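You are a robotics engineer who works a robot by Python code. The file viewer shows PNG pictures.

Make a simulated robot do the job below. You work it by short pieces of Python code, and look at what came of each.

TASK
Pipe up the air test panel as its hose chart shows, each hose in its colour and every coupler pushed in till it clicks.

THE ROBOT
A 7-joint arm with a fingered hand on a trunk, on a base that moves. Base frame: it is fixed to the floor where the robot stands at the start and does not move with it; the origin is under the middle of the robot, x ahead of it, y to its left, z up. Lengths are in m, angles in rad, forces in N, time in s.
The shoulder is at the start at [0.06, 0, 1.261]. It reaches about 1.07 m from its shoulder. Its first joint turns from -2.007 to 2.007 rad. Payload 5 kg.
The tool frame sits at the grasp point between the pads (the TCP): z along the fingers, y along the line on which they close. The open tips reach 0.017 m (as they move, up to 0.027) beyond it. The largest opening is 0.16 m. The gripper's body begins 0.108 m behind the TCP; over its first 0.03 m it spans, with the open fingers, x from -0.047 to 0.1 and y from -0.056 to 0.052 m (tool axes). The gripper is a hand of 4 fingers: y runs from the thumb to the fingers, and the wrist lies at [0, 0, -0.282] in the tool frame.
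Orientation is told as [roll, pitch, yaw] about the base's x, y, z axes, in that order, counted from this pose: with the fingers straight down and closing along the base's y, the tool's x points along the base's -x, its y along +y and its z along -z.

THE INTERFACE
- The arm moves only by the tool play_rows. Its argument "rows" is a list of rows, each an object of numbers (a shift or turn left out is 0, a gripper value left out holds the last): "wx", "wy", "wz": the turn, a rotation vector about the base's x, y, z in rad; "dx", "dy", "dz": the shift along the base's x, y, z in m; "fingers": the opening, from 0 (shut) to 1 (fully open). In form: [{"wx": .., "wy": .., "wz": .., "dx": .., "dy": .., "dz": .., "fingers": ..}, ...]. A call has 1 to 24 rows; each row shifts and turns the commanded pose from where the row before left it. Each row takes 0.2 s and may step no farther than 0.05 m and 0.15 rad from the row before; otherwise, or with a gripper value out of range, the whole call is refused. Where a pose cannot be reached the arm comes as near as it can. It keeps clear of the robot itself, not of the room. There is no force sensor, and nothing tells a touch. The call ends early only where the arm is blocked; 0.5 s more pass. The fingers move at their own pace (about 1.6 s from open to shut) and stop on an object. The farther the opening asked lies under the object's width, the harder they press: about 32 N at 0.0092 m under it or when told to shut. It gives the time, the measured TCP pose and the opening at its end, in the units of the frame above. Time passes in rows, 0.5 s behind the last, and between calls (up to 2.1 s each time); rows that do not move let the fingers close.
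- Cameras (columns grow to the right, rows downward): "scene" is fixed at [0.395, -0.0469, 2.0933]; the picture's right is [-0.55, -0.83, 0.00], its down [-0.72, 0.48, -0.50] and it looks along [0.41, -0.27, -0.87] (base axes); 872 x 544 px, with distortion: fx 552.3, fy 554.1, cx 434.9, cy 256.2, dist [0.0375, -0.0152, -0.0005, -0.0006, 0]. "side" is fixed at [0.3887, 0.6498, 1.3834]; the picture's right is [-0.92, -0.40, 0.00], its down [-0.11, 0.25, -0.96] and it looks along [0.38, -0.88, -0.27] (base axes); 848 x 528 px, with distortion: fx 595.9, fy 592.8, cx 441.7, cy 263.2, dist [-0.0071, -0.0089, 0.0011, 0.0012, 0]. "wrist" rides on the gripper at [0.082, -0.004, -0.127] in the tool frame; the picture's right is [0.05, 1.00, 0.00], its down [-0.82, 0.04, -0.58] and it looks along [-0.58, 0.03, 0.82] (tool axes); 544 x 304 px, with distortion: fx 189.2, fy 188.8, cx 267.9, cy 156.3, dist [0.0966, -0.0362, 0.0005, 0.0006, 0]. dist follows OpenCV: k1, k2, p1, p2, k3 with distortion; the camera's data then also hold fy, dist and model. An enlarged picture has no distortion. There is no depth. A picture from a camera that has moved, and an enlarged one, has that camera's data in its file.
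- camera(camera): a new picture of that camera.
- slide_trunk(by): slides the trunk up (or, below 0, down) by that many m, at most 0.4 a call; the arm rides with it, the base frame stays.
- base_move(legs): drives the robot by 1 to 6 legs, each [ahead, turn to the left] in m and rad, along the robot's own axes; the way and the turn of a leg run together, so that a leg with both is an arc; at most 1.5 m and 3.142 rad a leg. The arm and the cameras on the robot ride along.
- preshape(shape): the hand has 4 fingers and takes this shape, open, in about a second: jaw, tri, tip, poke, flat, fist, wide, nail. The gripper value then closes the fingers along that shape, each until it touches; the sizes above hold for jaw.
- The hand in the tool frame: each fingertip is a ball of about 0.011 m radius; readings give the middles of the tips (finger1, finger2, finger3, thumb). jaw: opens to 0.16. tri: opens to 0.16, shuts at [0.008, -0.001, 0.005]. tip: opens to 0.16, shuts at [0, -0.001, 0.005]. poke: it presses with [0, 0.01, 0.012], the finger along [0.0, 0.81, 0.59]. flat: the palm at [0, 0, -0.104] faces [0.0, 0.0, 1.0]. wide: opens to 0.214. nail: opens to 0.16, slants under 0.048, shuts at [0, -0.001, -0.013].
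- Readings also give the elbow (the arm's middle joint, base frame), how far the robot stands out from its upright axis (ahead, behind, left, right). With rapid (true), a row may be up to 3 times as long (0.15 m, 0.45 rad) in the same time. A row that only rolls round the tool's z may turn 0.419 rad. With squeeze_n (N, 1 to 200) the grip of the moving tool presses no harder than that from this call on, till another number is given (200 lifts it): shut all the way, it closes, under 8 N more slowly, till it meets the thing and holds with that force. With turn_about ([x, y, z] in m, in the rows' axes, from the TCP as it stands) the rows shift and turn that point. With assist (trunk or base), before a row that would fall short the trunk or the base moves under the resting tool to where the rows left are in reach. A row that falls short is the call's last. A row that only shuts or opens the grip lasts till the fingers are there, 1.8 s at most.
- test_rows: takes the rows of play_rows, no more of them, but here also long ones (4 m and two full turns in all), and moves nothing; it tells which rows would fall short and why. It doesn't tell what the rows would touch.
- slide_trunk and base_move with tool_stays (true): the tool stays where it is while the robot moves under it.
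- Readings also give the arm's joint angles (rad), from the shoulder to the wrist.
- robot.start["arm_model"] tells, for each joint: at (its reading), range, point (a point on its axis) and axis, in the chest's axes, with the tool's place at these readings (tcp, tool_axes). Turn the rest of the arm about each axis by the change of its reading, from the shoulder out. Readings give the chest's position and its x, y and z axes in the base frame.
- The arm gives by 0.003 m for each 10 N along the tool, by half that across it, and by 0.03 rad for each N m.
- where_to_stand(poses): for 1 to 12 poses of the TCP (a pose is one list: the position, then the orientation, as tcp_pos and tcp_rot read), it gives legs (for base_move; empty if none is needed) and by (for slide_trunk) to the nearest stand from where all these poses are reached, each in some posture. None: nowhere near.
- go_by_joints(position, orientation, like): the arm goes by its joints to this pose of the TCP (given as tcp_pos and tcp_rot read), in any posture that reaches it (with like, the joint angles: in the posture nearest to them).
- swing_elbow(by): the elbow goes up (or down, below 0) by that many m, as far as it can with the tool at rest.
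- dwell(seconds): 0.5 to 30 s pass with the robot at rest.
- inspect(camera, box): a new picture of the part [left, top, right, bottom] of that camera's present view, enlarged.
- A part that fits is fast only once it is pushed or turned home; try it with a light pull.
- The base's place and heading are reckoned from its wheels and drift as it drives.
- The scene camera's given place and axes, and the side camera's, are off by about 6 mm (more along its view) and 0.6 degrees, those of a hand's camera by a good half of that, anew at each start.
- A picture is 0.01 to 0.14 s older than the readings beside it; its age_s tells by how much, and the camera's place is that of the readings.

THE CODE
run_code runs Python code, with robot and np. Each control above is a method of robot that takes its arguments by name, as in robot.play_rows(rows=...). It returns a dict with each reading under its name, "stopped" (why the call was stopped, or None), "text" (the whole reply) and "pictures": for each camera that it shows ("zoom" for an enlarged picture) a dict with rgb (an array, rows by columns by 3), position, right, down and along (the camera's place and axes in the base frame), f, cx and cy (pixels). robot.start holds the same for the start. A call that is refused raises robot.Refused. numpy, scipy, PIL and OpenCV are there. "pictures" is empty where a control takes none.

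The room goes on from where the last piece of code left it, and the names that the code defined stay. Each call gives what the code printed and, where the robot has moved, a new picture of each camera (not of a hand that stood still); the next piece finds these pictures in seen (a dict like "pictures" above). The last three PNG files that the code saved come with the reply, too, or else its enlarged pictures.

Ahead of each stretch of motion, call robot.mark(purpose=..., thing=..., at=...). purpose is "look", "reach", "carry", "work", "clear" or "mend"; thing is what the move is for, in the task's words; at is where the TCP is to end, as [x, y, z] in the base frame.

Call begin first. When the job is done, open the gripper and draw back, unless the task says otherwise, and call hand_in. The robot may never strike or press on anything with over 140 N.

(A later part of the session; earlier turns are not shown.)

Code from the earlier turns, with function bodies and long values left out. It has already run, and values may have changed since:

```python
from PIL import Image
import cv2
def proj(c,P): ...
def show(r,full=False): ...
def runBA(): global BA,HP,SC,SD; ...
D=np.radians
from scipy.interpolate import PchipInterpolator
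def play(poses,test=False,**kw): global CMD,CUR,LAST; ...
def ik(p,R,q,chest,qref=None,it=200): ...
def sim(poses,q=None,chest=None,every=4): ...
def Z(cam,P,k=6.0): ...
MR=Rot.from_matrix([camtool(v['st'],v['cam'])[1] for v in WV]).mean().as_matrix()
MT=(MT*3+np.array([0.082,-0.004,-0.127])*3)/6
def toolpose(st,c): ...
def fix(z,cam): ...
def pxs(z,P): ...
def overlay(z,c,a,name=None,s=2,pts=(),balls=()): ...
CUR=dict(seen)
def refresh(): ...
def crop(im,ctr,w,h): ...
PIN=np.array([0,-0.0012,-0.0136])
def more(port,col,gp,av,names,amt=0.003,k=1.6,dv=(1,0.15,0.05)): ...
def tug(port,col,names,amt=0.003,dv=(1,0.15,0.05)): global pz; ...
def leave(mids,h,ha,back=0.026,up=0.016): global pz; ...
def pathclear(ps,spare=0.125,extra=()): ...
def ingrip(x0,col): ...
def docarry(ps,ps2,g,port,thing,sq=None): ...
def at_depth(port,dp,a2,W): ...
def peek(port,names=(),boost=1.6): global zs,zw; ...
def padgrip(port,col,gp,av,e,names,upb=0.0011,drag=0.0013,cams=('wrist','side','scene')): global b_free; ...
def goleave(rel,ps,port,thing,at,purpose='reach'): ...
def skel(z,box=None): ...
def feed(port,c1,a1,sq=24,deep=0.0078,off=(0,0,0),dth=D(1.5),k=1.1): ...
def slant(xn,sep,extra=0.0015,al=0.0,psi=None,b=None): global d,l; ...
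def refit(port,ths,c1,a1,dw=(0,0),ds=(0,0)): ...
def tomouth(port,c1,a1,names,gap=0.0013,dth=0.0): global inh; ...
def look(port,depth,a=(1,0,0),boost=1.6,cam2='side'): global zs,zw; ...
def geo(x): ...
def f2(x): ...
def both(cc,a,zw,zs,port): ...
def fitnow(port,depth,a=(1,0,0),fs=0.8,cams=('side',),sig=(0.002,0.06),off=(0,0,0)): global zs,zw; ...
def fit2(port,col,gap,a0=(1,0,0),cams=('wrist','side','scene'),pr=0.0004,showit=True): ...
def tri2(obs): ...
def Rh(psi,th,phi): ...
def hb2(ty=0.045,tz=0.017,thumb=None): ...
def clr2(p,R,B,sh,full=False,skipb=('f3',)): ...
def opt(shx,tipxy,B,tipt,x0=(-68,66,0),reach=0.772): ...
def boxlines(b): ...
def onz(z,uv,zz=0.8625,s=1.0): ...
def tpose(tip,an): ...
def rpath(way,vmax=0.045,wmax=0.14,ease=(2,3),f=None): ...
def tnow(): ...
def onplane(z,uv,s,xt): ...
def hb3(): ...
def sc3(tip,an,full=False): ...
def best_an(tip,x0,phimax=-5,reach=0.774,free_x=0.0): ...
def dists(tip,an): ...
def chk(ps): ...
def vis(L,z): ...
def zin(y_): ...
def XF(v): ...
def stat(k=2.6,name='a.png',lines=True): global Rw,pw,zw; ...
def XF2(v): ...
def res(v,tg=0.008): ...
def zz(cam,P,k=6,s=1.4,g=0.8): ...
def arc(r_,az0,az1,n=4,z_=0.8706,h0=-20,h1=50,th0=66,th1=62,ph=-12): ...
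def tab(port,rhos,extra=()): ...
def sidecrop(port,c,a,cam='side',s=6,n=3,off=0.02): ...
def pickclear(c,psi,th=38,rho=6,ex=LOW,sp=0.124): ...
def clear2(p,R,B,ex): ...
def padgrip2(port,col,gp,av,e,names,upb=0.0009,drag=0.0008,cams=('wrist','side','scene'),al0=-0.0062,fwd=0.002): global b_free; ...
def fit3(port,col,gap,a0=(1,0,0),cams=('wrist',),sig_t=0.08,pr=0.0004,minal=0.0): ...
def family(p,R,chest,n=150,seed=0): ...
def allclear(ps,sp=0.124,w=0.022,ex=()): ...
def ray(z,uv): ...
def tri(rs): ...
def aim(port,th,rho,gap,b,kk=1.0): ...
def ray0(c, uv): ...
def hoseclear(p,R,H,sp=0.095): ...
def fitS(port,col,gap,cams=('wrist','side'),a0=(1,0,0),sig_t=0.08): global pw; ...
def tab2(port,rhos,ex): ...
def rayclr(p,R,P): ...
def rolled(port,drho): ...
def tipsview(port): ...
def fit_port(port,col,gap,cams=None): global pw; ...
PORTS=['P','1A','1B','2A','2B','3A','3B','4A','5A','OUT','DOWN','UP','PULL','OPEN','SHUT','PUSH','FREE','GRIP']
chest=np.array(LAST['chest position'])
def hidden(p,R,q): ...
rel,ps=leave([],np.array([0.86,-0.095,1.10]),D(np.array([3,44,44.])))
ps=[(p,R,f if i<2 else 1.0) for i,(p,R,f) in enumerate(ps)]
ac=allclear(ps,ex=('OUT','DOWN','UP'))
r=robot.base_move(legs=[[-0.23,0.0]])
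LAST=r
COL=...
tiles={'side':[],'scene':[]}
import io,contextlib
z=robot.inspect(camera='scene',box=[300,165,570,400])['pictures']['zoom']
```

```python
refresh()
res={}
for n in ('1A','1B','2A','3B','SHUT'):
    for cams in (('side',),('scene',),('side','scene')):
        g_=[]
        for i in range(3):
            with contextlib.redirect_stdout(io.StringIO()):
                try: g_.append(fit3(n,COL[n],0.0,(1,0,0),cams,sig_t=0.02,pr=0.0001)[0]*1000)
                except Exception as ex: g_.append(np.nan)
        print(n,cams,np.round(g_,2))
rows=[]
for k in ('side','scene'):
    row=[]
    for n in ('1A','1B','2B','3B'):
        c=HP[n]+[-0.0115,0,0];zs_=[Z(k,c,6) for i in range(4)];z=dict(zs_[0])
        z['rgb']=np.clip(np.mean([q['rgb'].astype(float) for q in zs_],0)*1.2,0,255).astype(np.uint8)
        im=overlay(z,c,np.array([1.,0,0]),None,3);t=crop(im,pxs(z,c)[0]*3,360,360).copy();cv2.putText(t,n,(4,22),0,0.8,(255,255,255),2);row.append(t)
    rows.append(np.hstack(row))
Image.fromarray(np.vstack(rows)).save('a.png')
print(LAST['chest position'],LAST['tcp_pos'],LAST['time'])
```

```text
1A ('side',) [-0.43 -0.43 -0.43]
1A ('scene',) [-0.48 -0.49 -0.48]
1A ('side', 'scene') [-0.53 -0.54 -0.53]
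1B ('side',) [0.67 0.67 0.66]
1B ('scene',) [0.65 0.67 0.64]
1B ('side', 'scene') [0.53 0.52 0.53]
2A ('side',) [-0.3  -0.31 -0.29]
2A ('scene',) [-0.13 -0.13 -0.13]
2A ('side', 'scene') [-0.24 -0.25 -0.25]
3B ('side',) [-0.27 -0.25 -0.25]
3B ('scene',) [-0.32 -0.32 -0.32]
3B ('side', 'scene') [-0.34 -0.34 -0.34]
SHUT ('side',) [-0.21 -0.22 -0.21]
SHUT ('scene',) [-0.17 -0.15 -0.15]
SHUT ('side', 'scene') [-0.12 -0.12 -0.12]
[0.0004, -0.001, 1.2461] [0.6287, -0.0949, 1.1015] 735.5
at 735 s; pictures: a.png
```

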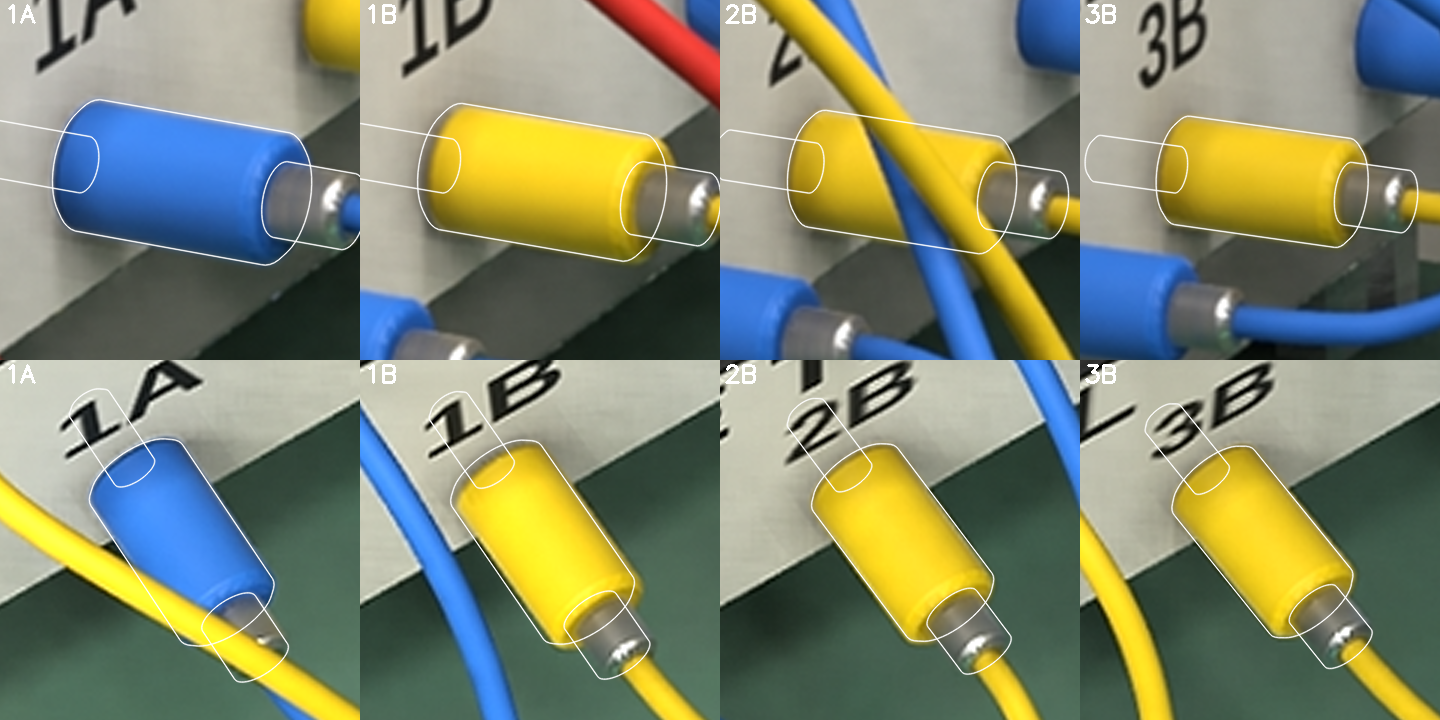

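```python
import os
fs=sorted(os.listdir('.'));print(len(fs),fs[:8],fs[-8:])
r_=robot.camera(camera='side');print(r_['text'][:400]);print([k for k in r_['pictures']['side'].keys()])
zS=robot.inspect(camera='side',box=[315,245,500,385])['pictures']['zoom'];zC=robot.inspect(camera='scene',box=[335,235,500,375])['pictures']['zoom']
zS=fix(zS,'side');zC=fix(zC,'scene')
for z,f in((zS,'a.png'),(zC,'b.png')):
    Image.fromarray(cv2.resize(np.clip(z['rgb'].astype(float)*1.15,0,255).astype(np.uint8),None,fx=1.6,fy=1.6,interpolation=cv2.INTER_CUBIC)).save(f);print(z['rgb'].shape)
print(robot.start['text'][:1500])
```

```text
13 ['.link', '.mark', '.new', '.shown', 'a.png', 'b.png', 'c.png', 'now.json'] ['b.png', 'c.png', 'now.json', 'o.png', 'pics', 'printed.txt', 'scene.png', 'side.png']
taken
['position', 'right', 'down', 'along', 'f', 'cx', 'cy', 'fy', 'dist', 'model', 'age_s', 'rgb']
(527, 848, 3)
(545, 872, 3)
time: 0.0
tcp_pos: [0.3687, -0.5233, 1.2194]
tcp_rot: [0.001, 0.0, -0.001]
width: 0.1601
shape: jaw
fingertips: [[0.0302, 0.0892, 0.0062], [0.0002, 0.0897, 0.0076], [-0.0301, 0.0893, 0.0066], [-0.0007, -0.0927, 0.0034]]
joint angles: [0.471, 0.654, -0.897, 1.37, 0.024, 1.62, 2.855]
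elbow: [0.2745, -0.1437, 1.552]
trunk travel left (down, up): [-0.87, 0.12]
robot x, y, heading: [-0.0011, 0.002, -0.003]
stands out: [0.43, 0.302, 0.345, 0.632]
chest position: [0.0002, 0.0006, 1.2612]
chest axes: [[1.0, 0.0, 0.0], [0.0, 1.0, 0.0001], [0.0, -0.0001, 1.0]]
at 735 s; pictures: a.png, b.png
```

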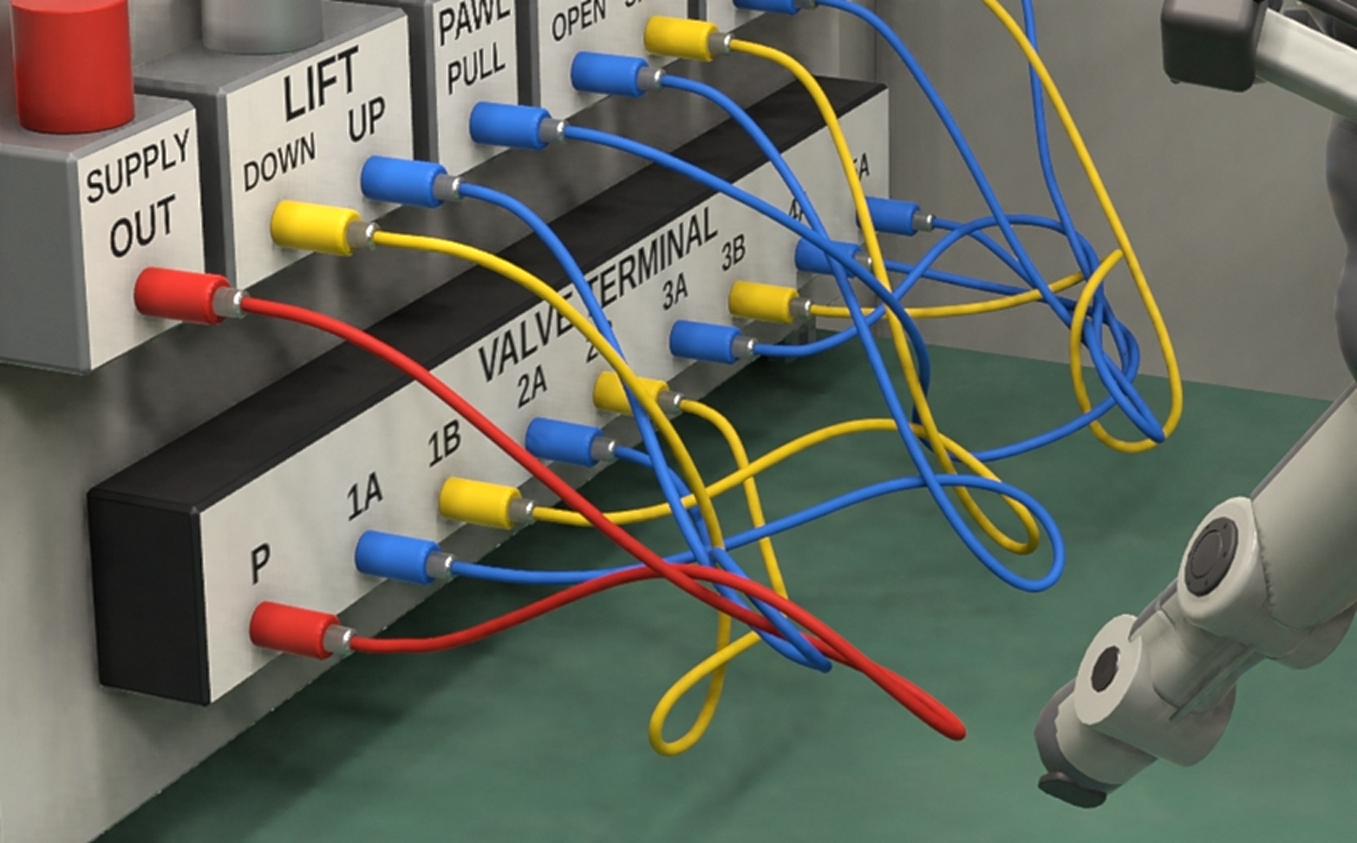

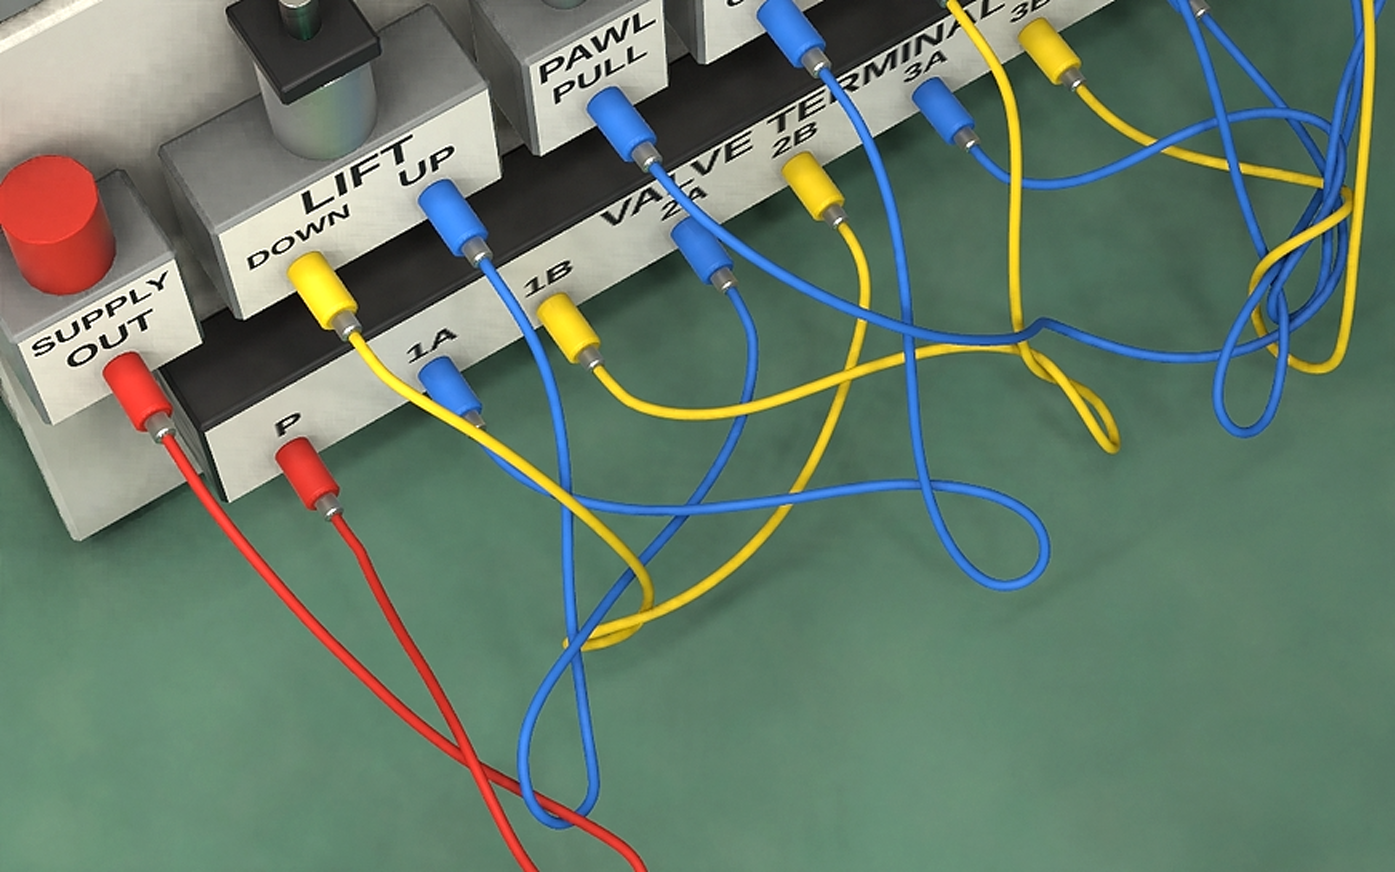

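```python
pf=sorted(f for f in os.listdir('pics') if f.endswith('.png'));print(len(pf),pf[:6],pf[-6:])
if pf:
    im=Image.open('pics/'+pf[-1]);print(im.size,{k:str(v)[:400] for k,v in im.info.items()})
```

```text
2947 ['000_scene.png', '000_side.png', '000_wrist.png', '001_scene.png', '001_side.png', '001_wrist.png'] ['994_side.png', '995_scene.png', '996_zoom.png', '997_zoom.png', '998_zoom.png', '999_zoom.png']
(544, 307) {}
at 735 s; pictures: none, as the robot has not moved
```

```python
def series(cam,port):
    c=fix(CUR[cam],cam);u=proj(c,HP[port]+[-0.0125,0,0])[0];d=proj(c,HP[port]+[-0.0135,0,0])[0]-u
    L=sorted((int(f.split('_')[0]),f) for f in pf if f.endswith('_'+cam+'.png'));out=[]
    x0,y0=int(round(u[0]))-12,int(round(u[1]))-12
    yy,xx=np.mgrid[y0:y0+25,x0:x0+25];al=((xx-u[0])*d[0]+(yy-u[1])*d[1])/(d@d);lt=(-(xx-u[0])*d[1]+(yy-u[1])*d[0])/np.linalg.norm(d)
    m=(np.abs(al)<19)&(np.abs(lt)<5.5)
    for i,f in L:
        im=np.asarray(Image.open('pics/'+f).convert('RGB')).astype(float)[y0:y0+25,x0:x0+25]
        w=np.clip(((im[...,0]+im[...,1])/2-im[...,2])/(im.sum(2)/3+1)-0.3,0,0.6)*m
        out.append((i,w.sum(),(w*al).sum()/(w.sum()+1e-6)))
    return np.array(out)
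for cam in ('side','scene'):
    S1=series(cam,'1B');ref=S1[-1]
    ok=np.abs(S1[:,1]/ref[1]-1)<0.12
    print(cam,len(S1),ref,'\n',' '.join('%d:%.1f'%(a,c-ref[2]) for a,b,c in S1[ok]))
```

```text
side 541 [2789.       48.0484   -1.0721] 
 1188:9.6 1194:9.5 1253:-0.6 1259:-0.6 1261:-0.7 1265:-0.8 1269:-0.7 1273:-0.7 1277:-0.8 1301:-0.7 1304:-0.7 1319:-0.7 1324:-0.7 1333:-0.8 1337:-0.9 1346:-0.7 1349:-0.5 1352:-1.0 1355:-0.9 1358:-0.7 1361:-0.7 1364:-0.7 1368:-0.7 1371:-0.8 1376:-0.8 1379:0.4 1383:0.3 1388:0.3 1392:0.3 1395:0.4 1400:0.4 1406:0.4 1410:0.4 1415:0.4 1419:0.4 1428:0.3 1432:0.2 1436:0.5 1440:0.5 1442:0.4 1448:0.5 1451:0.4 1456:0.5 1459:0.4 1463:0.4 1466:0.4 1470:0.4 1473:0.4 1478:0.3 1481:0.4 1486:0.3 1502:0.3 1505:0.3 1508:0.3 1511:0.3 1515:0.3 1518:0.3 1523:0.4 1526:0.5 1530:0.3 1537:0.3 1546:0.2 1554:0.2 1558:0.2 1566:0.3 1569:0.4 1574:0.4 1577:0.4 1583:0.4 1586:0.4 1592:0.4 1595:0.4 1601:0.5 1604:0.4 1613:0.4 1617:0.3 1622:0.3 1627:0.3 1630:0.7 1634:0.7 1637:0.8 1640:0.7 1643:0.8 1645:0.7 1652:0.4 1661:0.3 1664:0.4 1673:0.3 1677:0.4 1685:0.4 1688:0.8 1693:0.7 1696:0.8 1701:0.8 1710:0.7 1713:0.7 1722:0.7 1726:0.3 1730:0.4 1733:0.4 1738:0.4 1741:0.4 1745:0.2 1755:0.3 1758:0.1 1767:0.1 1770:0.3 1778:0.2 1782:0.2 1787:0.1 1790:0.5 1796:0.4 1800:0.4 1804:0.5 1807:0.5 1811:0.5 1814:0.6 1820:0.6 1854:0.1 1857:-0.0 1860:-0.0 1867:-0.5 1870:-0.5 1874:0.1 1877:0.2 1879:0.2 1883:0.3 1886:0.3 1889:0.3 1894:0.3 1897:0.3 2003:-0.0 2011:0.0 2014:0.1 2022:0.1 2026:0.1 2031:0.1 2034:0.1 2039:0.2 2042:0.1 2047:0.0 2050:0.0 2055:-0.1 2058:0.0 2065:-0.0 2072:0.0 2077:0.5 2080:0.4 2083:0.3 2086:0.3 2089:0.3 2092:0.4 2097:0.3 2100:0.3 2103:0.3 2108:0.3 2111:0.3 2113:0.3 2119:-0.2 2128:-0.2 2131:-0.1 2140:-0.0 2144:-0.1 2150:-0.1 2153:-0.1 2159:-0.1 2162:-0.2 2168:-0.1 2170:-0.1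 2177:0.1 2182:0.0 2185:0.1 2192:0.0 2195:0.0 2222:-0.2 2232:-0.2 2238:-0.1 2244:-0.1 2247:-0.0 2253:-0.0 2257:-0.0 2262:-0.1 2306:-0.2 2309:-0.2 2312:-0.2 2315:-0.1 2318:-0.1 2321:-0.1 2324:-0.1 2418:-0.1 2421:-0.1 2424:0.1 2429:0.2 2432:0.2 2438:-0.2 2447:-0.1 2450:-0.1 2459:-0.1 2462:-0.1 2471:-0.1 2475:-0.2 2480:-0.2 2483:-0.0 2488:-0.1 2491:-0.0 2496:0.0 2499:-0.2 2504:-0.1 2507:-0.2 2514:-0.1 2518:-0.1 2522:0.1 2525:0.2 2528:0.1 2533:0.1 2536:0.1 2542:-0.2 2550:-0.1 2553:-0.2 2561:-0.2 2565:-0.0 2569:-0.0 2617:-0.0 2619:0.0 2695:0.0 2789:0.0
scene 540 [2696.       40.3804   -1.0456] 
 1194:7.5 1254:-0.3 1260:-0.2 1261:-0.2 1266:-0.2 1269:-0.2 1274:-0.2 1277:-0.2 1281:-0.2 1283:-0.2 1285:-0.2 1289:-0.2 1291:-0.2 1295:-0.2 1297:-0.2 1302:-0.2 1304:-0.3 1310:-0.3 1313:-0.3 1320:-0.2 1324:-0.2 1328:-0.2 1330:-0.3 1334:-0.4 1337:-0.4 1347:-0.4 1349:-0.4 1353:-0.2 1365:-0.6 1368:-0.6 1372:-0.6 1376:-0.6 1380:0.2 1383:0.2 1389:0.1 1392:0.1 1396:0.1 1400:0.0 1407:0.1 1410:0.1 1416:0.1 1419:0.0 1429:-0.0 1432:-0.1 1437:-0.0 1440:-0.0 1443:-0.0 1448:-0.1 1452:-0.1 1456:-0.0 1460:-0.0 1463:-0.1 1467:-0.0 1470:-0.0 1474:-0.0 1478:-0.0 1482:-0.0 1486:-0.0 1497:0.0 1499:0.0 1503:0.1 1505:0.1 1509:0.1 1511:0.0 1516:0.0 1518:0.0 1524:0.1 1526:0.1 1570:0.1 1574:0.1 1578:0.0 1583:0.0 1587:0.1 1592:0.1 1596:0.1 1601:0.1 1605:0.1 1613:0.1 1618:0.1 1623:0.1 1627:0.1 1631:0.1 1634:0.2 1638:0.1 1641:0.1 1643:0.1 1646:0.1 1689:-0.0 1693:-0.0 1697:-0.0 1701:-0.0 1705:0.0 1710:-0.0 1714:-0.0 1722:-0.0 1727:0.0 1730:-0.1 1734:-0.1 1739:-0.1 1741:-0.1 1746:-0.1 1755:-0.1 1791:0.1 1796:0.1 1801:0.1 1804:0.1 1808:0.0 1811:0.1 1815:0.0 1820:0.1 1831:-0.3 1833:-0.3 1837:-0.2 1839:-0.2 1846:-0.1 1848:-0.1 1868:-0.2 1870:-0.2 1875:-0.1 1877:-0.1 1879:-0.1 1884:-0.1 1886:-0.1 1890:-0.2 1895:-0.2 1897:-0.2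 1984:-0.1 1986:-0.1 1990:-0.1 1995:-0.1 1997:-0.1 2035:-0.1 2039:-0.1 2043:-0.1 2047:-0.1 2051:-0.1 2055:-0.1 2059:-0.1 2065:-0.1 2072:-0.1 2078:-0.0 2080:-0.0 2084:-0.1 2086:-0.1 2090:-0.1 2092:-0.1 2098:-0.1 2100:-0.1 2104:-0.1 2109:-0.1 2111:-0.1 2113:-0.1 2307:-0.0 2309:-0.1 2313:-0.1 2315:-0.1 2319:-0.1 2321:-0.1 2324:-0.1 2330:-0.3 2337:-0.3 2419:-0.1 2421:-0.1 2425:-0.1 2430:-0.1 2432:-0.1 2523:-0.1 2525:-0.1 2529:-0.1 2534:-0.1 2536:-0.1 2543:-0.2 2550:-0.2 2554:-0.1 2561:-0.2 2566:0.1 2569:0.1 2573:-0.1 2584:-0.2 2589:-0.1 2594:-0.1 2598:-0.0 2603:0.0 2607:0.0 2612:-0.0 2617:0.0 2620:-0.0 2696:0.0
at 735 s; pictures: none, as the robot has not moved
```

```python
print([f for f in pf if 1368<=int(f.split('_')[0])<=1384])
def op(f): return np.asarray(Image.open('pics/'+f).convert('RGB'))
A=[cv2.resize(op(f)[150:450,250:650],None,fx=1.75,fy=1.75,interpolation=cv2.INTER_CUBIC) for f in('1376_side.png','1379_side.png')]
B=[cv2.resize(op(f)[170:470,260:660],None,fx=1.75,fy=1.75,interpolation=cv2.INTER_CUBIC) for f in('1376_scene.png','1380_scene.png')]
Image.fromarray(np.vstack([np.hstack(A),np.hstack(B)])).save('a.png')
W=[f for f in pf if 1370<=int(f.split('_')[0])<=1383 and f.endswith('wrist.png')];print(W)
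Image.fromarray(np.hstack([op(f) for f in W[-3:]])).save('b.png')
```

```text
['1368_scene.png', '1368_side.png', '1368_wrist.png', '1370_wrist.png', '1371_side.png', '1372_scene.png', '1373_zoom.png', '1374_zoom.png', '1375_zoom.png', '1376_scene.png', '1376_side.png', '1376_wrist.png', '1378_wrist.png', '1379_side.png', '1380_scene.png', '1381_zoom.png', '1382_zoom.png', '1383_scene.png', '1383_side.png', '1383_wrist.png', '1384_zoom.png']
['1370_wrist.png', '1376_wrist.png', '1378_wrist.png', '1383_wrist.png']
at 735 s; pictures: a.png, b.png
```

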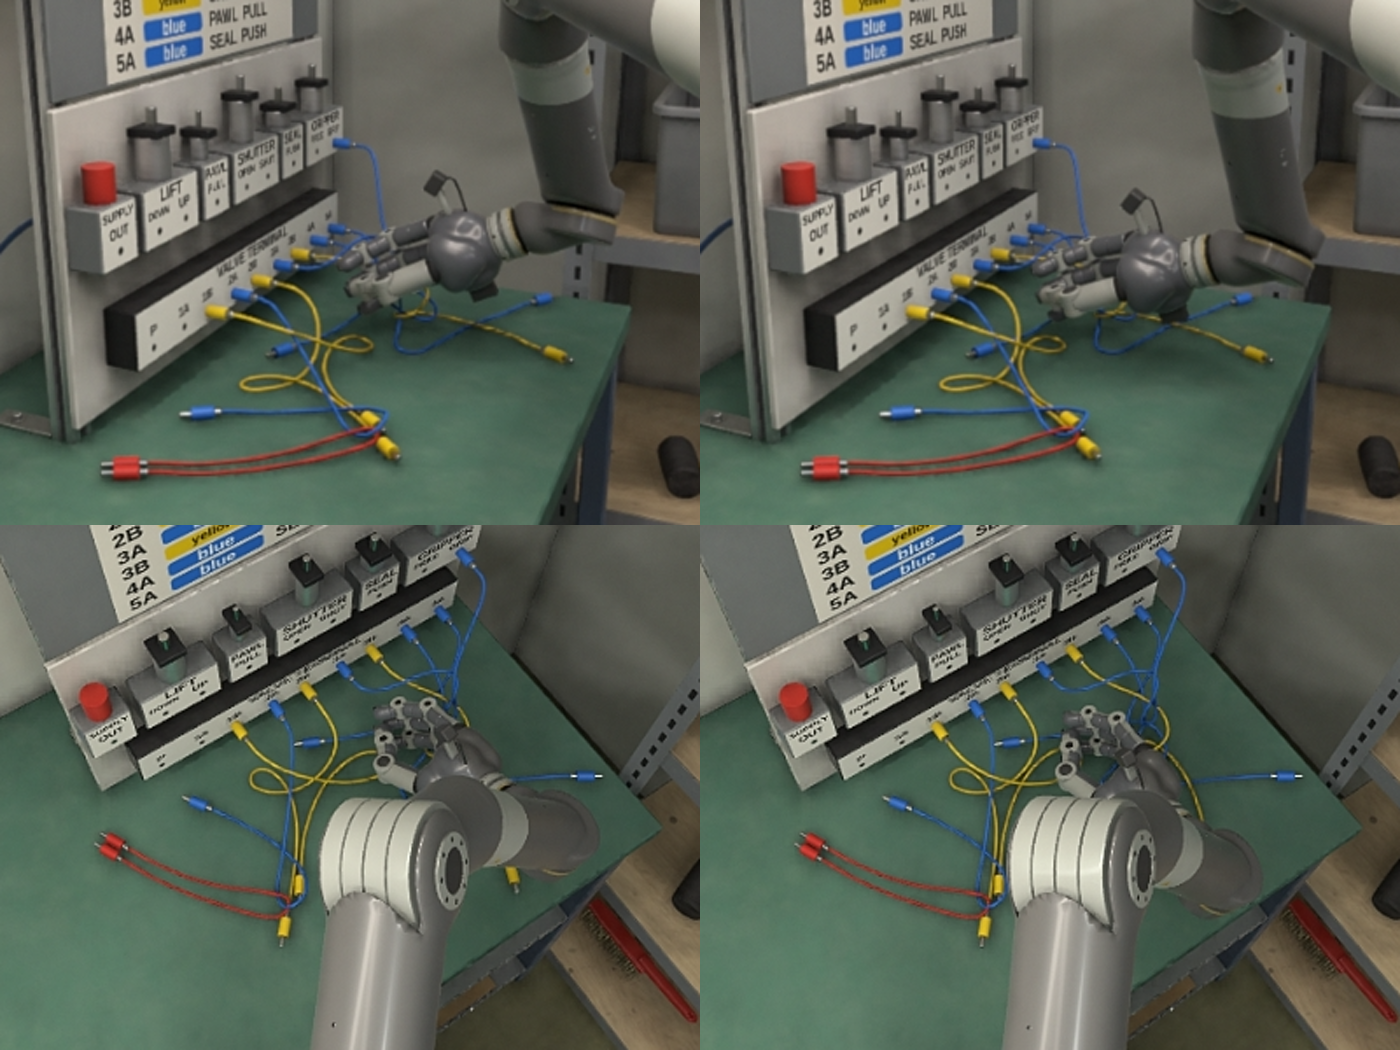

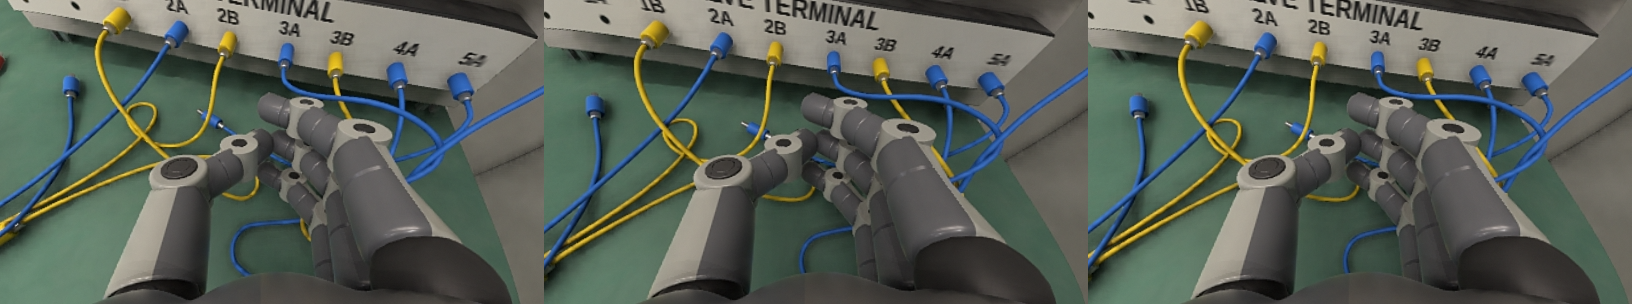

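```python
def avg(cam,lo,hi):
    L=[f for f in pf if f.endswith('_'+cam+'.png') and lo<=int(f.split('_')[0])<=hi]
    return L
def tile(cam,L,port,s=14):
    c=fix(CUR[cam],cam);u=proj(c,HP[port]+[-0.014,0,0])[0];x0,y0=int(round(u[0]))-13,int(round(u[1]))-11
    im=np.median([op(f)[y0:y0+23,x0:x0+27].astype(float) for f in L],0)
    im=cv2.resize(np.clip(im*1.2,0,255).astype(np.uint8),None,fx=s,fy=s,interpolation=cv2.INTER_CUBIC)
    h_,w_=im.shape[:2]
    for x in range(0,w_,42): cv2.line(im,(x,0),(x,h_),(255,0,255),1)
    for y in range(0,h_,42): cv2.line(im,(0,y),(w_,y),(255,0,255),1)
    return im
spans=[(1358,1376),(1379,1420),(1570,1627),(2695,2800)]
Image.fromarray(np.vstack([np.hstack([tile(cam,avg(cam,*sp),'1B') for sp in spans]) for cam in('side','scene')])).save('a.png')
def series2(cam,port):
    c=fix(CUR[cam],cam);u=proj(c,HP[port]+[-0.0125,0,0])[0];d=proj(c,HP[port]+[-0.0135,0,0])[0]-u
    mm=((HP[port]-c['position'])@c['along'])/c['f']*1000
    x0,y0=int(round(u[0]))-12,int(round(u[1]))-12
    yy,xx=np.mgrid[y0:y0+25,x0:x0+25];al=((xx-u[0])*d[0]+(yy-u[1])*d[1])/(d@d);lt=(-(xx-u[0])*d[1]+(yy-u[1])*d[0])/np.linalg.norm(d)*mm
    m=(np.abs(al)<16)&(np.abs(lt)<11);out=[]
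    for i,f in sorted((int(f.split('_')[0]),f) for f in pf if f.endswith('_'+cam+'.png')):
        if i<1250: continue
        im=op(f).astype(float)[y0:y0+25,x0:x0+25];w=np.clip((im[...,0]+im[...,1])/2-im[...,2]-15,0,None)*m
        out.append((i,(w>0.4*w.max()).sum(),(w*al).sum()/(w.sum()+1e-6),(w*lt).sum()/(w.sum()+1e-6)))
    return np.array(out)
for cam in('side','scene'):
    S2=series2(cam,'1B');ok=np.abs(S2[:,1]/S2[-1,1]-1)<0.12
    for lo,hi in((1253,1300),(1300,1376),(1379,1420),(1420,1520),(1520,1630),(1630,1760),(1760,1900),(2000,2115),(2115,2330),(2400,2560),(2560,2800)):
        s_=S2[ok&(S2[:,0]>=lo)&(S2[:,0]<=hi)]
        if len(s_): print(cam,lo,hi,len(s_),np.round(np.median(s_[:,2:],0),2),np.round(s_[:,2:].std(0),2))
```

```text
side 1253 1300 7 [-1.8  -1.61] [0.04 0.02]
side 1300 1376 16 [-1.87 -1.59] [0.09 0.05]
side 1379 1420 10 [-1.03 -1.27] [0.02 0.03]
side 1420 1520 22 [-1.11 -1.37] [0.03 0.06]
side 1520 1630 22 [-1.1  -1.22] [0.03 0.03]
side 1630 1760 28 [-1.15 -1.29] [0.06 0.09]
side 1760 1900 26 [-1.18 -1.4 ] [0.19 0.05]
side 2000 2115 27 [-1.28 -1.4 ] [0.13 0.03]
side 2115 2330 31 [-1.39 -1.56] [0.14 0.17]
side 2400 2560 30 [-1.33 -1.72] [0.09 0.08]
side 2560 2800 7 [-1.29 -1.58] [0.06 0.07]
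scene 1253 1300 14 [-2.04 -0.08] [0.03 0.03]
scene 1300 1376 20 [-2.13 -0.1 ] [0.11 0.06]
scene 1379 1420 10 [-1.7   0.12] [0.08 0.04]
scene 1420 1520 24 [-1.79  0.09] [0.04 0.04]
scene 1520 1630 15 [-1.56  0.16] [0.06 0.01]
scene 1630 1760 21 [-1.8   0.17] [0.05 0.02]
scene 1760 1900 24 [-1.84  0.18] [0.08 0.03]
scene 2000 2115 21 [-1.93  0.19] [0.08 0.02]
scene 2115 2330 8 [-1.84 -0.01] [0.12 0.1 ]
scene 2400 2560 15 [-1.8  -0.06] [0.12 0.08]
scene 2560 2800 14 [-1.75 -0.02] [0.07 0.05]
at 735 s; pictures: a.png
```

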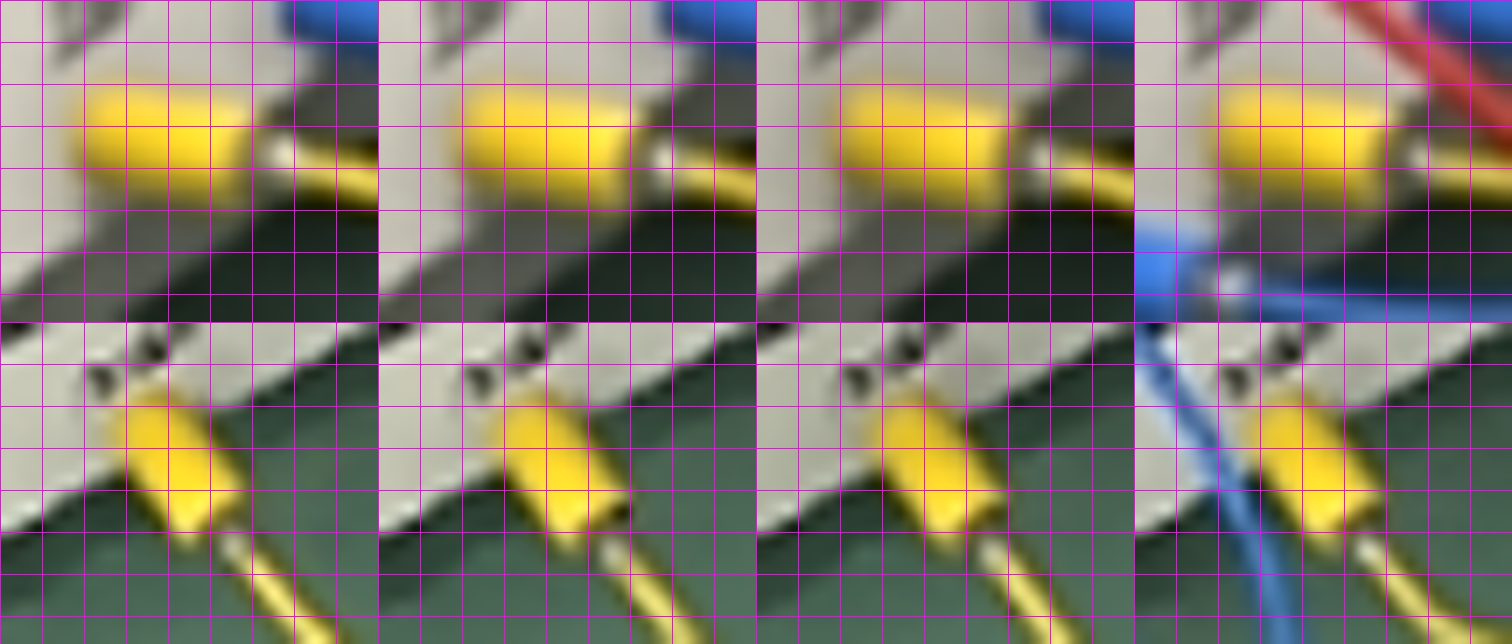

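```python
HS={
'UP':([(460,188),(500,200),(540,230),(575,275),(605,330),(635,400),(665,475),(700,550),(745,610),(790,652),(826,667)],[(482,262),(515,305),(545,365),(562,440),(567,520),(570,600),(578,660),(592,740),(594,795),(563,824)]),
'2A':([(618,453),(650,462),(680,495),(715,552),(770,610),(826,660)],[(730,290),(752,340),(745,410),(700,495),(640,565),(580,640),(535,705),(523,765),(540,810),(563,824)]),
'DOWN':([(378,238),(440,245),(500,268),(560,305),(620,365),(675,440),(710,520),(725,610),(717,690),(700,735),(670,750)],[(355,337),(385,375),(440,410),(510,455),(580,503),(630,555),(650,600),(635,632),(590,647),(567,643)]),
'2B':([(683,403),(720,420),(745,465),(765,540),(783,600),(760,632),(700,670),(660,710),(657,740)],[(842,225),(863,270),(860,340),(835,415),(795,490),(730,570),(660,612),(590,636),(567,643)]),
'1A':([(452,568),(520,577),(600,575),(680,562),(760,533),(850,500),(940,482),(1010,490),(1055,540)],[(483,430),(510,470),(570,498),(660,510),(760,503),(860,488),(950,486),(1020,510),(1045,545)]),
'1B':([(535,512),(600,520),(670,508),(740,475),(810,442),(880,425),(930,432),(990,470),(1030,530)],[(600,370),(635,405),(700,416),(780,402),(860,372),(940,350),(1020,348),(1070,385),(1115,445)]),
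'PULL':([(565,130),(640,150),(720,185),(800,228),(870,280),(915,330),(922,400)],[(655,168),(700,220),(780,280),(870,320),(960,340),(1020,338),(1043,323)]),
'OPEN':([(665,80),(720,100),(770,150),(820,230),(865,325),(910,430),(950,520),(1000,580)],[(822,72),(860,125),(890,200),(905,300),(912,420),(930,510),(965,570),(1005,586)]),
'SHUT':([(732,44),(790,65),(830,120),(860,200),(885,290),(915,390),(950,470),(1000,535)],[(950,5),(985,55),(1010,120),(1017,200),(1015,300),(1030,360),(1075,395),(1110,445)]),
'OUT':([(245,303),(320,322),(400,365),(480,425),(560,490),(640,552),(740,612),(840,655)],[(170,440),(210,505),(280,595),(370,685),(460,750),(540,795),(600,830),(640,868)]),
'P':([(355,643),(430,643),(510,615),(590,583),(670,568),(740,582)],[(337,517),(363,555),(400,635),(440,705),(475,770),(510,840),(530,868)])}
def dens(P,n):
    P=np.array(P,float);t=np.r_[0,np.cumsum(np.linalg.norm(np.diff(P,axis=0),axis=1))];return PchipInterpolator(t,P)(np.linspace(0,t[-1],n))
H3={}
for n,(a_,b_) in HS.items():
    A_=np.array([ray(zS,(u+0.5)/1.6-0.5)[1] for u in dens(a_,60)]);B_=np.array([ray(zC,(u+0.5)/1.6-0.5)[1] for u in dens(b_,60)]);bl=zC['position']-zS['position']
    N=np.cross(A_[:,None],B_[None]);C=np.abs(N@bl)/np.linalg.norm(N,axis=2)
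    Dm=np.full((60,60),9e9);Dm[0,0]=C[0,0];bk={}
    for i in range(60):
        for j in range(60):
            if i+j==0: continue
            o=[(Dm[i-di,j-dj]+pen,(i-di,j-dj)) for di,dj,pen in((1,1,0),(1,0,0.001),(0,1,0.001)) if i>=di and j>=dj];m=min(o);Dm[i,j]=m[0]+C[i,j];bk[i,j]=m[1]
    k=(59,59);Pth=[k]
    while k!=(0,0): k=bk[k];Pth.append(k)
    X=np.array([tri([(zS['position'],A_[i]),(zC['position'],B_[j])])[0] for i,j in Pth[::-1] if C[i,j]<0.003])
    from scipy.ndimage import uniform_filter1d
    X=uniform_filter1d(X,5,axis=0,mode='nearest');H3[n]=dens(np.vstack([HP[n]+[-0.031,0,0],X[2:]]),60);print(n,[tuple(np.round(x,3).tolist()) for x in H3[n][::8]])
WL=sorted((int(f.split('_')[0]),f) for f in pf if f.endswith('_wrist.png'))
sel=[f for i,f in WL if i<420][::3][:36]
T=[cv2.putText(cv2.resize(op(f),(272,152)),f[:4],(2,14),0,0.5,(255,255,0),1) for f in sel];T+=[T[0]*0]*(-len(T)%6)
Image.fromarray(np.vstack([np.hstack(T[i:i+6]) for i in range(0,len(T),6)])).save('a.png')
```

```text
UP [(0.917, -0.256, 1.064), (0.89, -0.259, 1.053), (0.871, -0.256, 1.032), (0.854, -0.248, 1.009), (0.838, -0.238, 0.987), (0.819, -0.228, 0.967), (0.795, -0.219, 0.953), (0.771, -0.203, 0.954)]
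2A [(0.917, -0.353, 0.944), (0.886, -0.343, 0.935), (0.863, -0.317, 0.933), (0.847, -0.288, 0.944), (0.833, -0.259, 0.958), (0.818, -0.23, 0.97), (0.8, -0.201, 0.98), (0.773, -0.186, 0.972)]
DOWN [(0.917, -0.205, 1.064), (0.887, -0.214, 1.059), (0.867, -0.229, 1.041), (0.853, -0.244, 1.016), (0.841, -0.255, 0.989), (0.834, -0.262, 0.959), (0.833, -0.266, 0.927), (0.836, -0.253, 0.9)]
2B [(0.917, -0.403, 0.944), (0.89, -0.395, 0.931), (0.872, -0.377, 0.912), (0.855, -0.351, 0.909), (0.84, -0.322, 0.912), (0.828, -0.295, 0.924), (0.829, -0.262, 0.924), (0.839, -0.234, 0.916)]
1A [(0.917, -0.244, 0.944), (0.887, -0.251, 0.943), (0.865, -0.272, 0.941), (0.847, -0.298, 0.942), (0.832, -0.325, 0.945), (0.819, -0.353, 0.944), (0.804, -0.38, 0.94), (0.782, -0.398, 0.928)]
1B [(0.917, -0.294, 0.944), (0.889, -0.304, 0.942), (0.872, -0.33, 0.943), (0.862, -0.359, 0.946), (0.857, -0.39, 0.944), (0.846, -0.418, 0.941), (0.829, -0.44, 0.929), (0.809, -0.45, 0.907)]
PULL [(0.917, -0.323, 1.064), (0.889, -0.328, 1.059), (0.867, -0.34, 1.046), (0.85, -0.357, 1.031), (0.838, -0.377, 1.013), (0.832, -0.397, 0.994), (0.832, -0.417, 0.973), (0.838, -0.434, 0.951)]
OPEN [(0.917, -0.393, 1.064), (0.89, -0.394, 1.056), (0.869, -0.392, 1.036), (0.851, -0.385, 1.014), (0.834, -0.376, 0.993), (0.819, -0.37, 0.969), (0.806, -0.367, 0.944), (0.79, -0.369, 0.919)]
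SHUT [(0.917, -0.448, 1.064), (0.89, -0.447, 1.055), (0.873, -0.446, 1.032), (0.862, -0.443, 1.005), (0.85, -0.435, 0.979), (0.84, -0.431, 0.952), (0.832, -0.437, 0.925), (0.823, -0.451, 0.901)]
OUT [(0.917, -0.137, 1.064), (0.89, -0.138, 1.061), (0.865, -0.141, 1.05), (0.845, -0.147, 1.033), (0.826, -0.155, 1.014), (0.808, -0.166, 0.996), (0.791, -0.178, 0.98), (0.772, -0.193, 0.966)]
P [(0.917, -0.184, 0.944), (0.897, -0.185, 0.946), (0.879, -0.182, 0.952), (0.862, -0.179, 0.962), (0.845, -0.177, 0.972), (0.828, -0.176, 0.982), (0.81, -0.174, 0.989), (0.79, -0.172, 0.991)]
at 735 s; pictures: a.png
```

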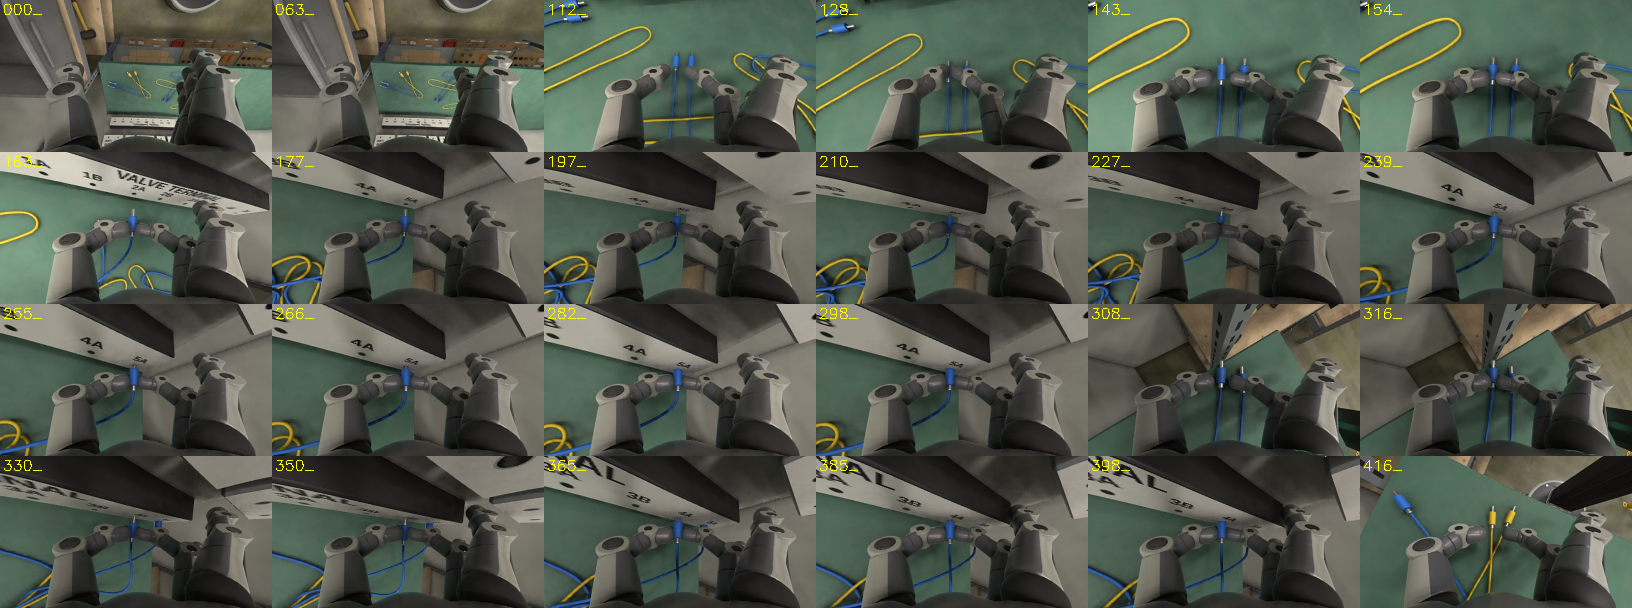

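```python
print([f for i,f in WL if 100<=i<=150])
L=['112_wrist.png','128_wrist.png','1378_wrist.png',[f for i,f in WL if 2240<=i<=2262][-1]];print(L)
T=[]
for f in L:
    im=cv2.resize(np.clip(op(f)[60:304,60:544].astype(float)*1.35,0,255).astype(np.uint8),None,fx=1.6,fy=1.6,interpolation=cv2.INTER_CUBIC)
    T.append(cv2.putText(im,f,(2,16),0,0.6,(255,255,0),1))
Image.fromarray(np.vstack([np.hstack(T[:2]),np.hstack(T[2:])])).save('a.png');print(T[0].shape)
L2=[f for f in pf if f.endswith('_side.png') and 105<=int(f.split('_')[0])<=130];print(L2)
Image.fromarray(np.hstack([cv2.resize(op(f)[200:480,330:630],None,fx=2.5,fy=2.5,interpolation=cv2.INTER_CUBIC) for f in (L2[0],L2[-1])])).save('b.png')
print(PIN,MT,MR)
```

```text
['110_wrist.png', '112_wrist.png', '120_wrist.png', '125_wrist.png', '128_wrist.png', '134_wrist.png', '140_wrist.png', '143_wrist.png', '148_wrist.png', '150_wrist.png']
['112_wrist.png', '128_wrist.png', '1378_wrist.png', '2262_wrist.png']
(390, 774, 3)
['110_side.png', '112_side.png', '120_side.png', '125_side.png', '129_side.png']
[ 0.     -0.0012 -0.0136] [ 0.0821 -0.0043 -0.1277] [[ 0.0528  0.9986  0.0004]
 [-0.816   0.0433 -0.5765]
 [-0.5757  0.0301  0.8171]]
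at 735 s; pictures: a.png, b.png
```

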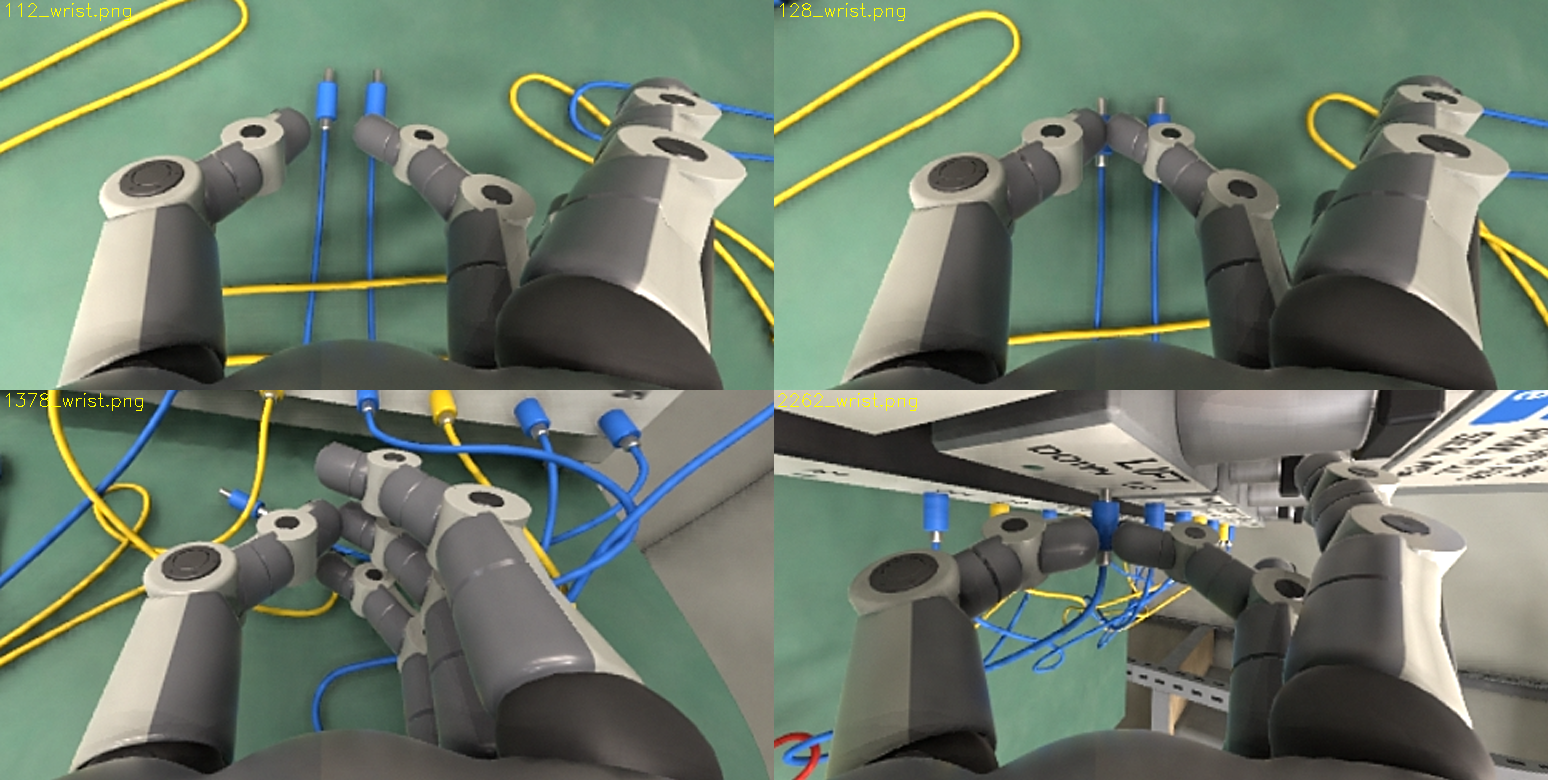

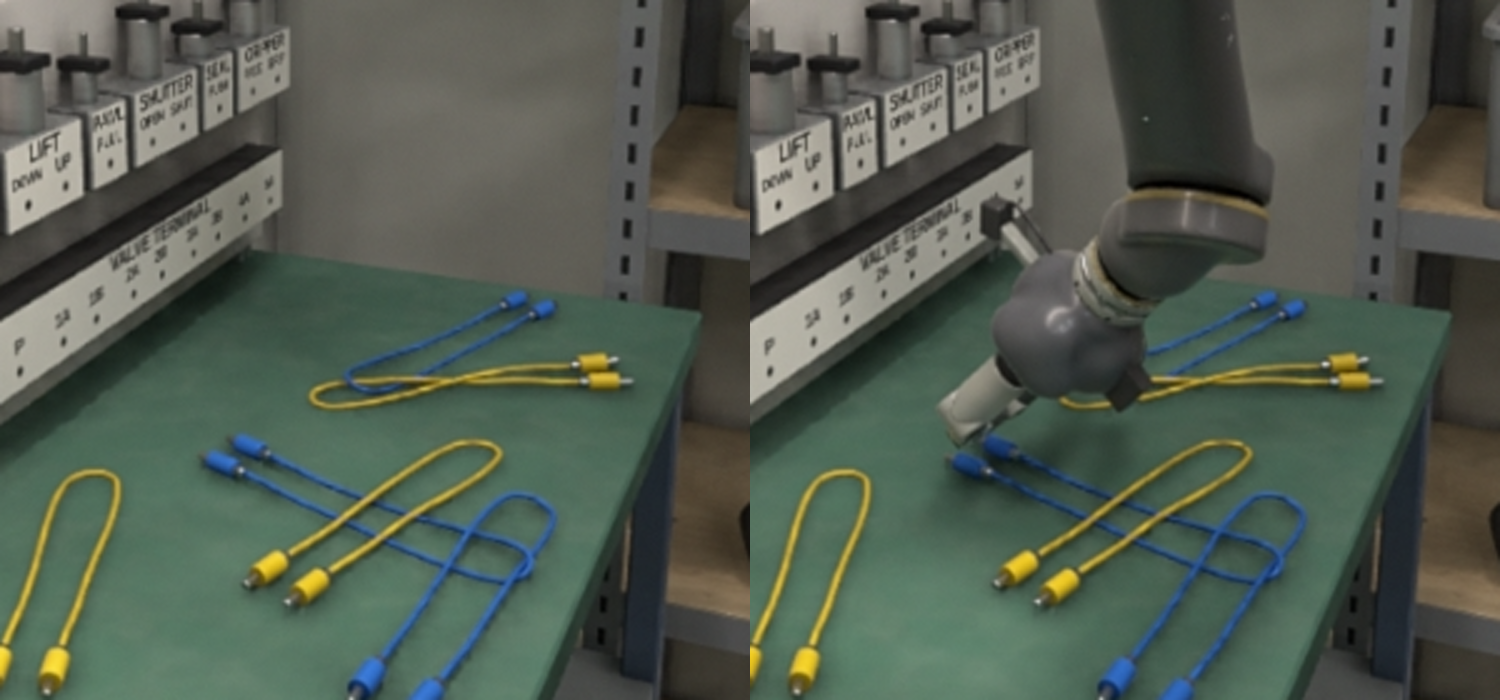

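```python
Kw=np.array([[189.2,0,267.9],[0,188.8,156.3],[0,0,1]]);Dw=np.array([0.0966,-0.0362,0.0005,0.0006,0])
def tpt(uv,x):
    u=np.array(uv,float)/1.6+60-0.19;n=cv2.undistortPoints(u.reshape(1,1,2),Kw,Dw)[0,0];v=MR[2]+n[0]*MR[0]+n[1]*MR[1]
    return np.round((MT+v*(x-MT[0])/v[0])*1000,1)
for nm,pts in {'tip open':[(253,131),(152,177),(424,135),(497,195),(677,99),(679,149)],'tip shut':[(278,131),(183,173),(397,133),(468,192),(663,96),(670,146)],'nail':[(241,135),(128,181),(421,143),(517,199),(582,81),(630,135)]}.items():
    print(nm,[tpt(u,x).tolist() for u,x in zip(pts,(0.0127,0.0145,0.0115,0.013,0.0415,0.043))])
print('jaw shut',[tpt(u,x).tolist() for u,x in(((286,132),0.0127),((192,171),0.0145),((394,67),0.0415),((486,110),0.043),((374,185),-0.0185))])
```

```text
tip open [[12.7, -35.3, -14.3], [14.5, -59.9, -49.1], [11.5, 40.8, -9.1], [13.0, 55.1, -49.5], [41.5, 112.3, -29.4], [43.0, 80.9, -63.7]]
tip shut [[12.7, -24.7, -13.3], [14.5, -51.3, -46.5], [11.5, 28.7, -8.3], [13.0, 45.7, -48.6], [41.5, 109.5, -27.4], [43.0, 79.8, -62.5]]
nail [[12.7, -39.5, -18.0], [14.5, -65.9, -51.4], [11.5, 37.8, -16.0], [13.0, 60.9, -51.0], [41.5, 90.1, -15.9], [43.0, 73.8, -57.9]]
jaw shut [[12.7, -21.2, -13.8], [14.5, -48.8, -45.3], [41.5, 22.2, -7.6], [43.0, 42.4, -46.4], [-18.5, 21.9, -10.5]]
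at 735 s; pictures: none, as the robot has not moved
```

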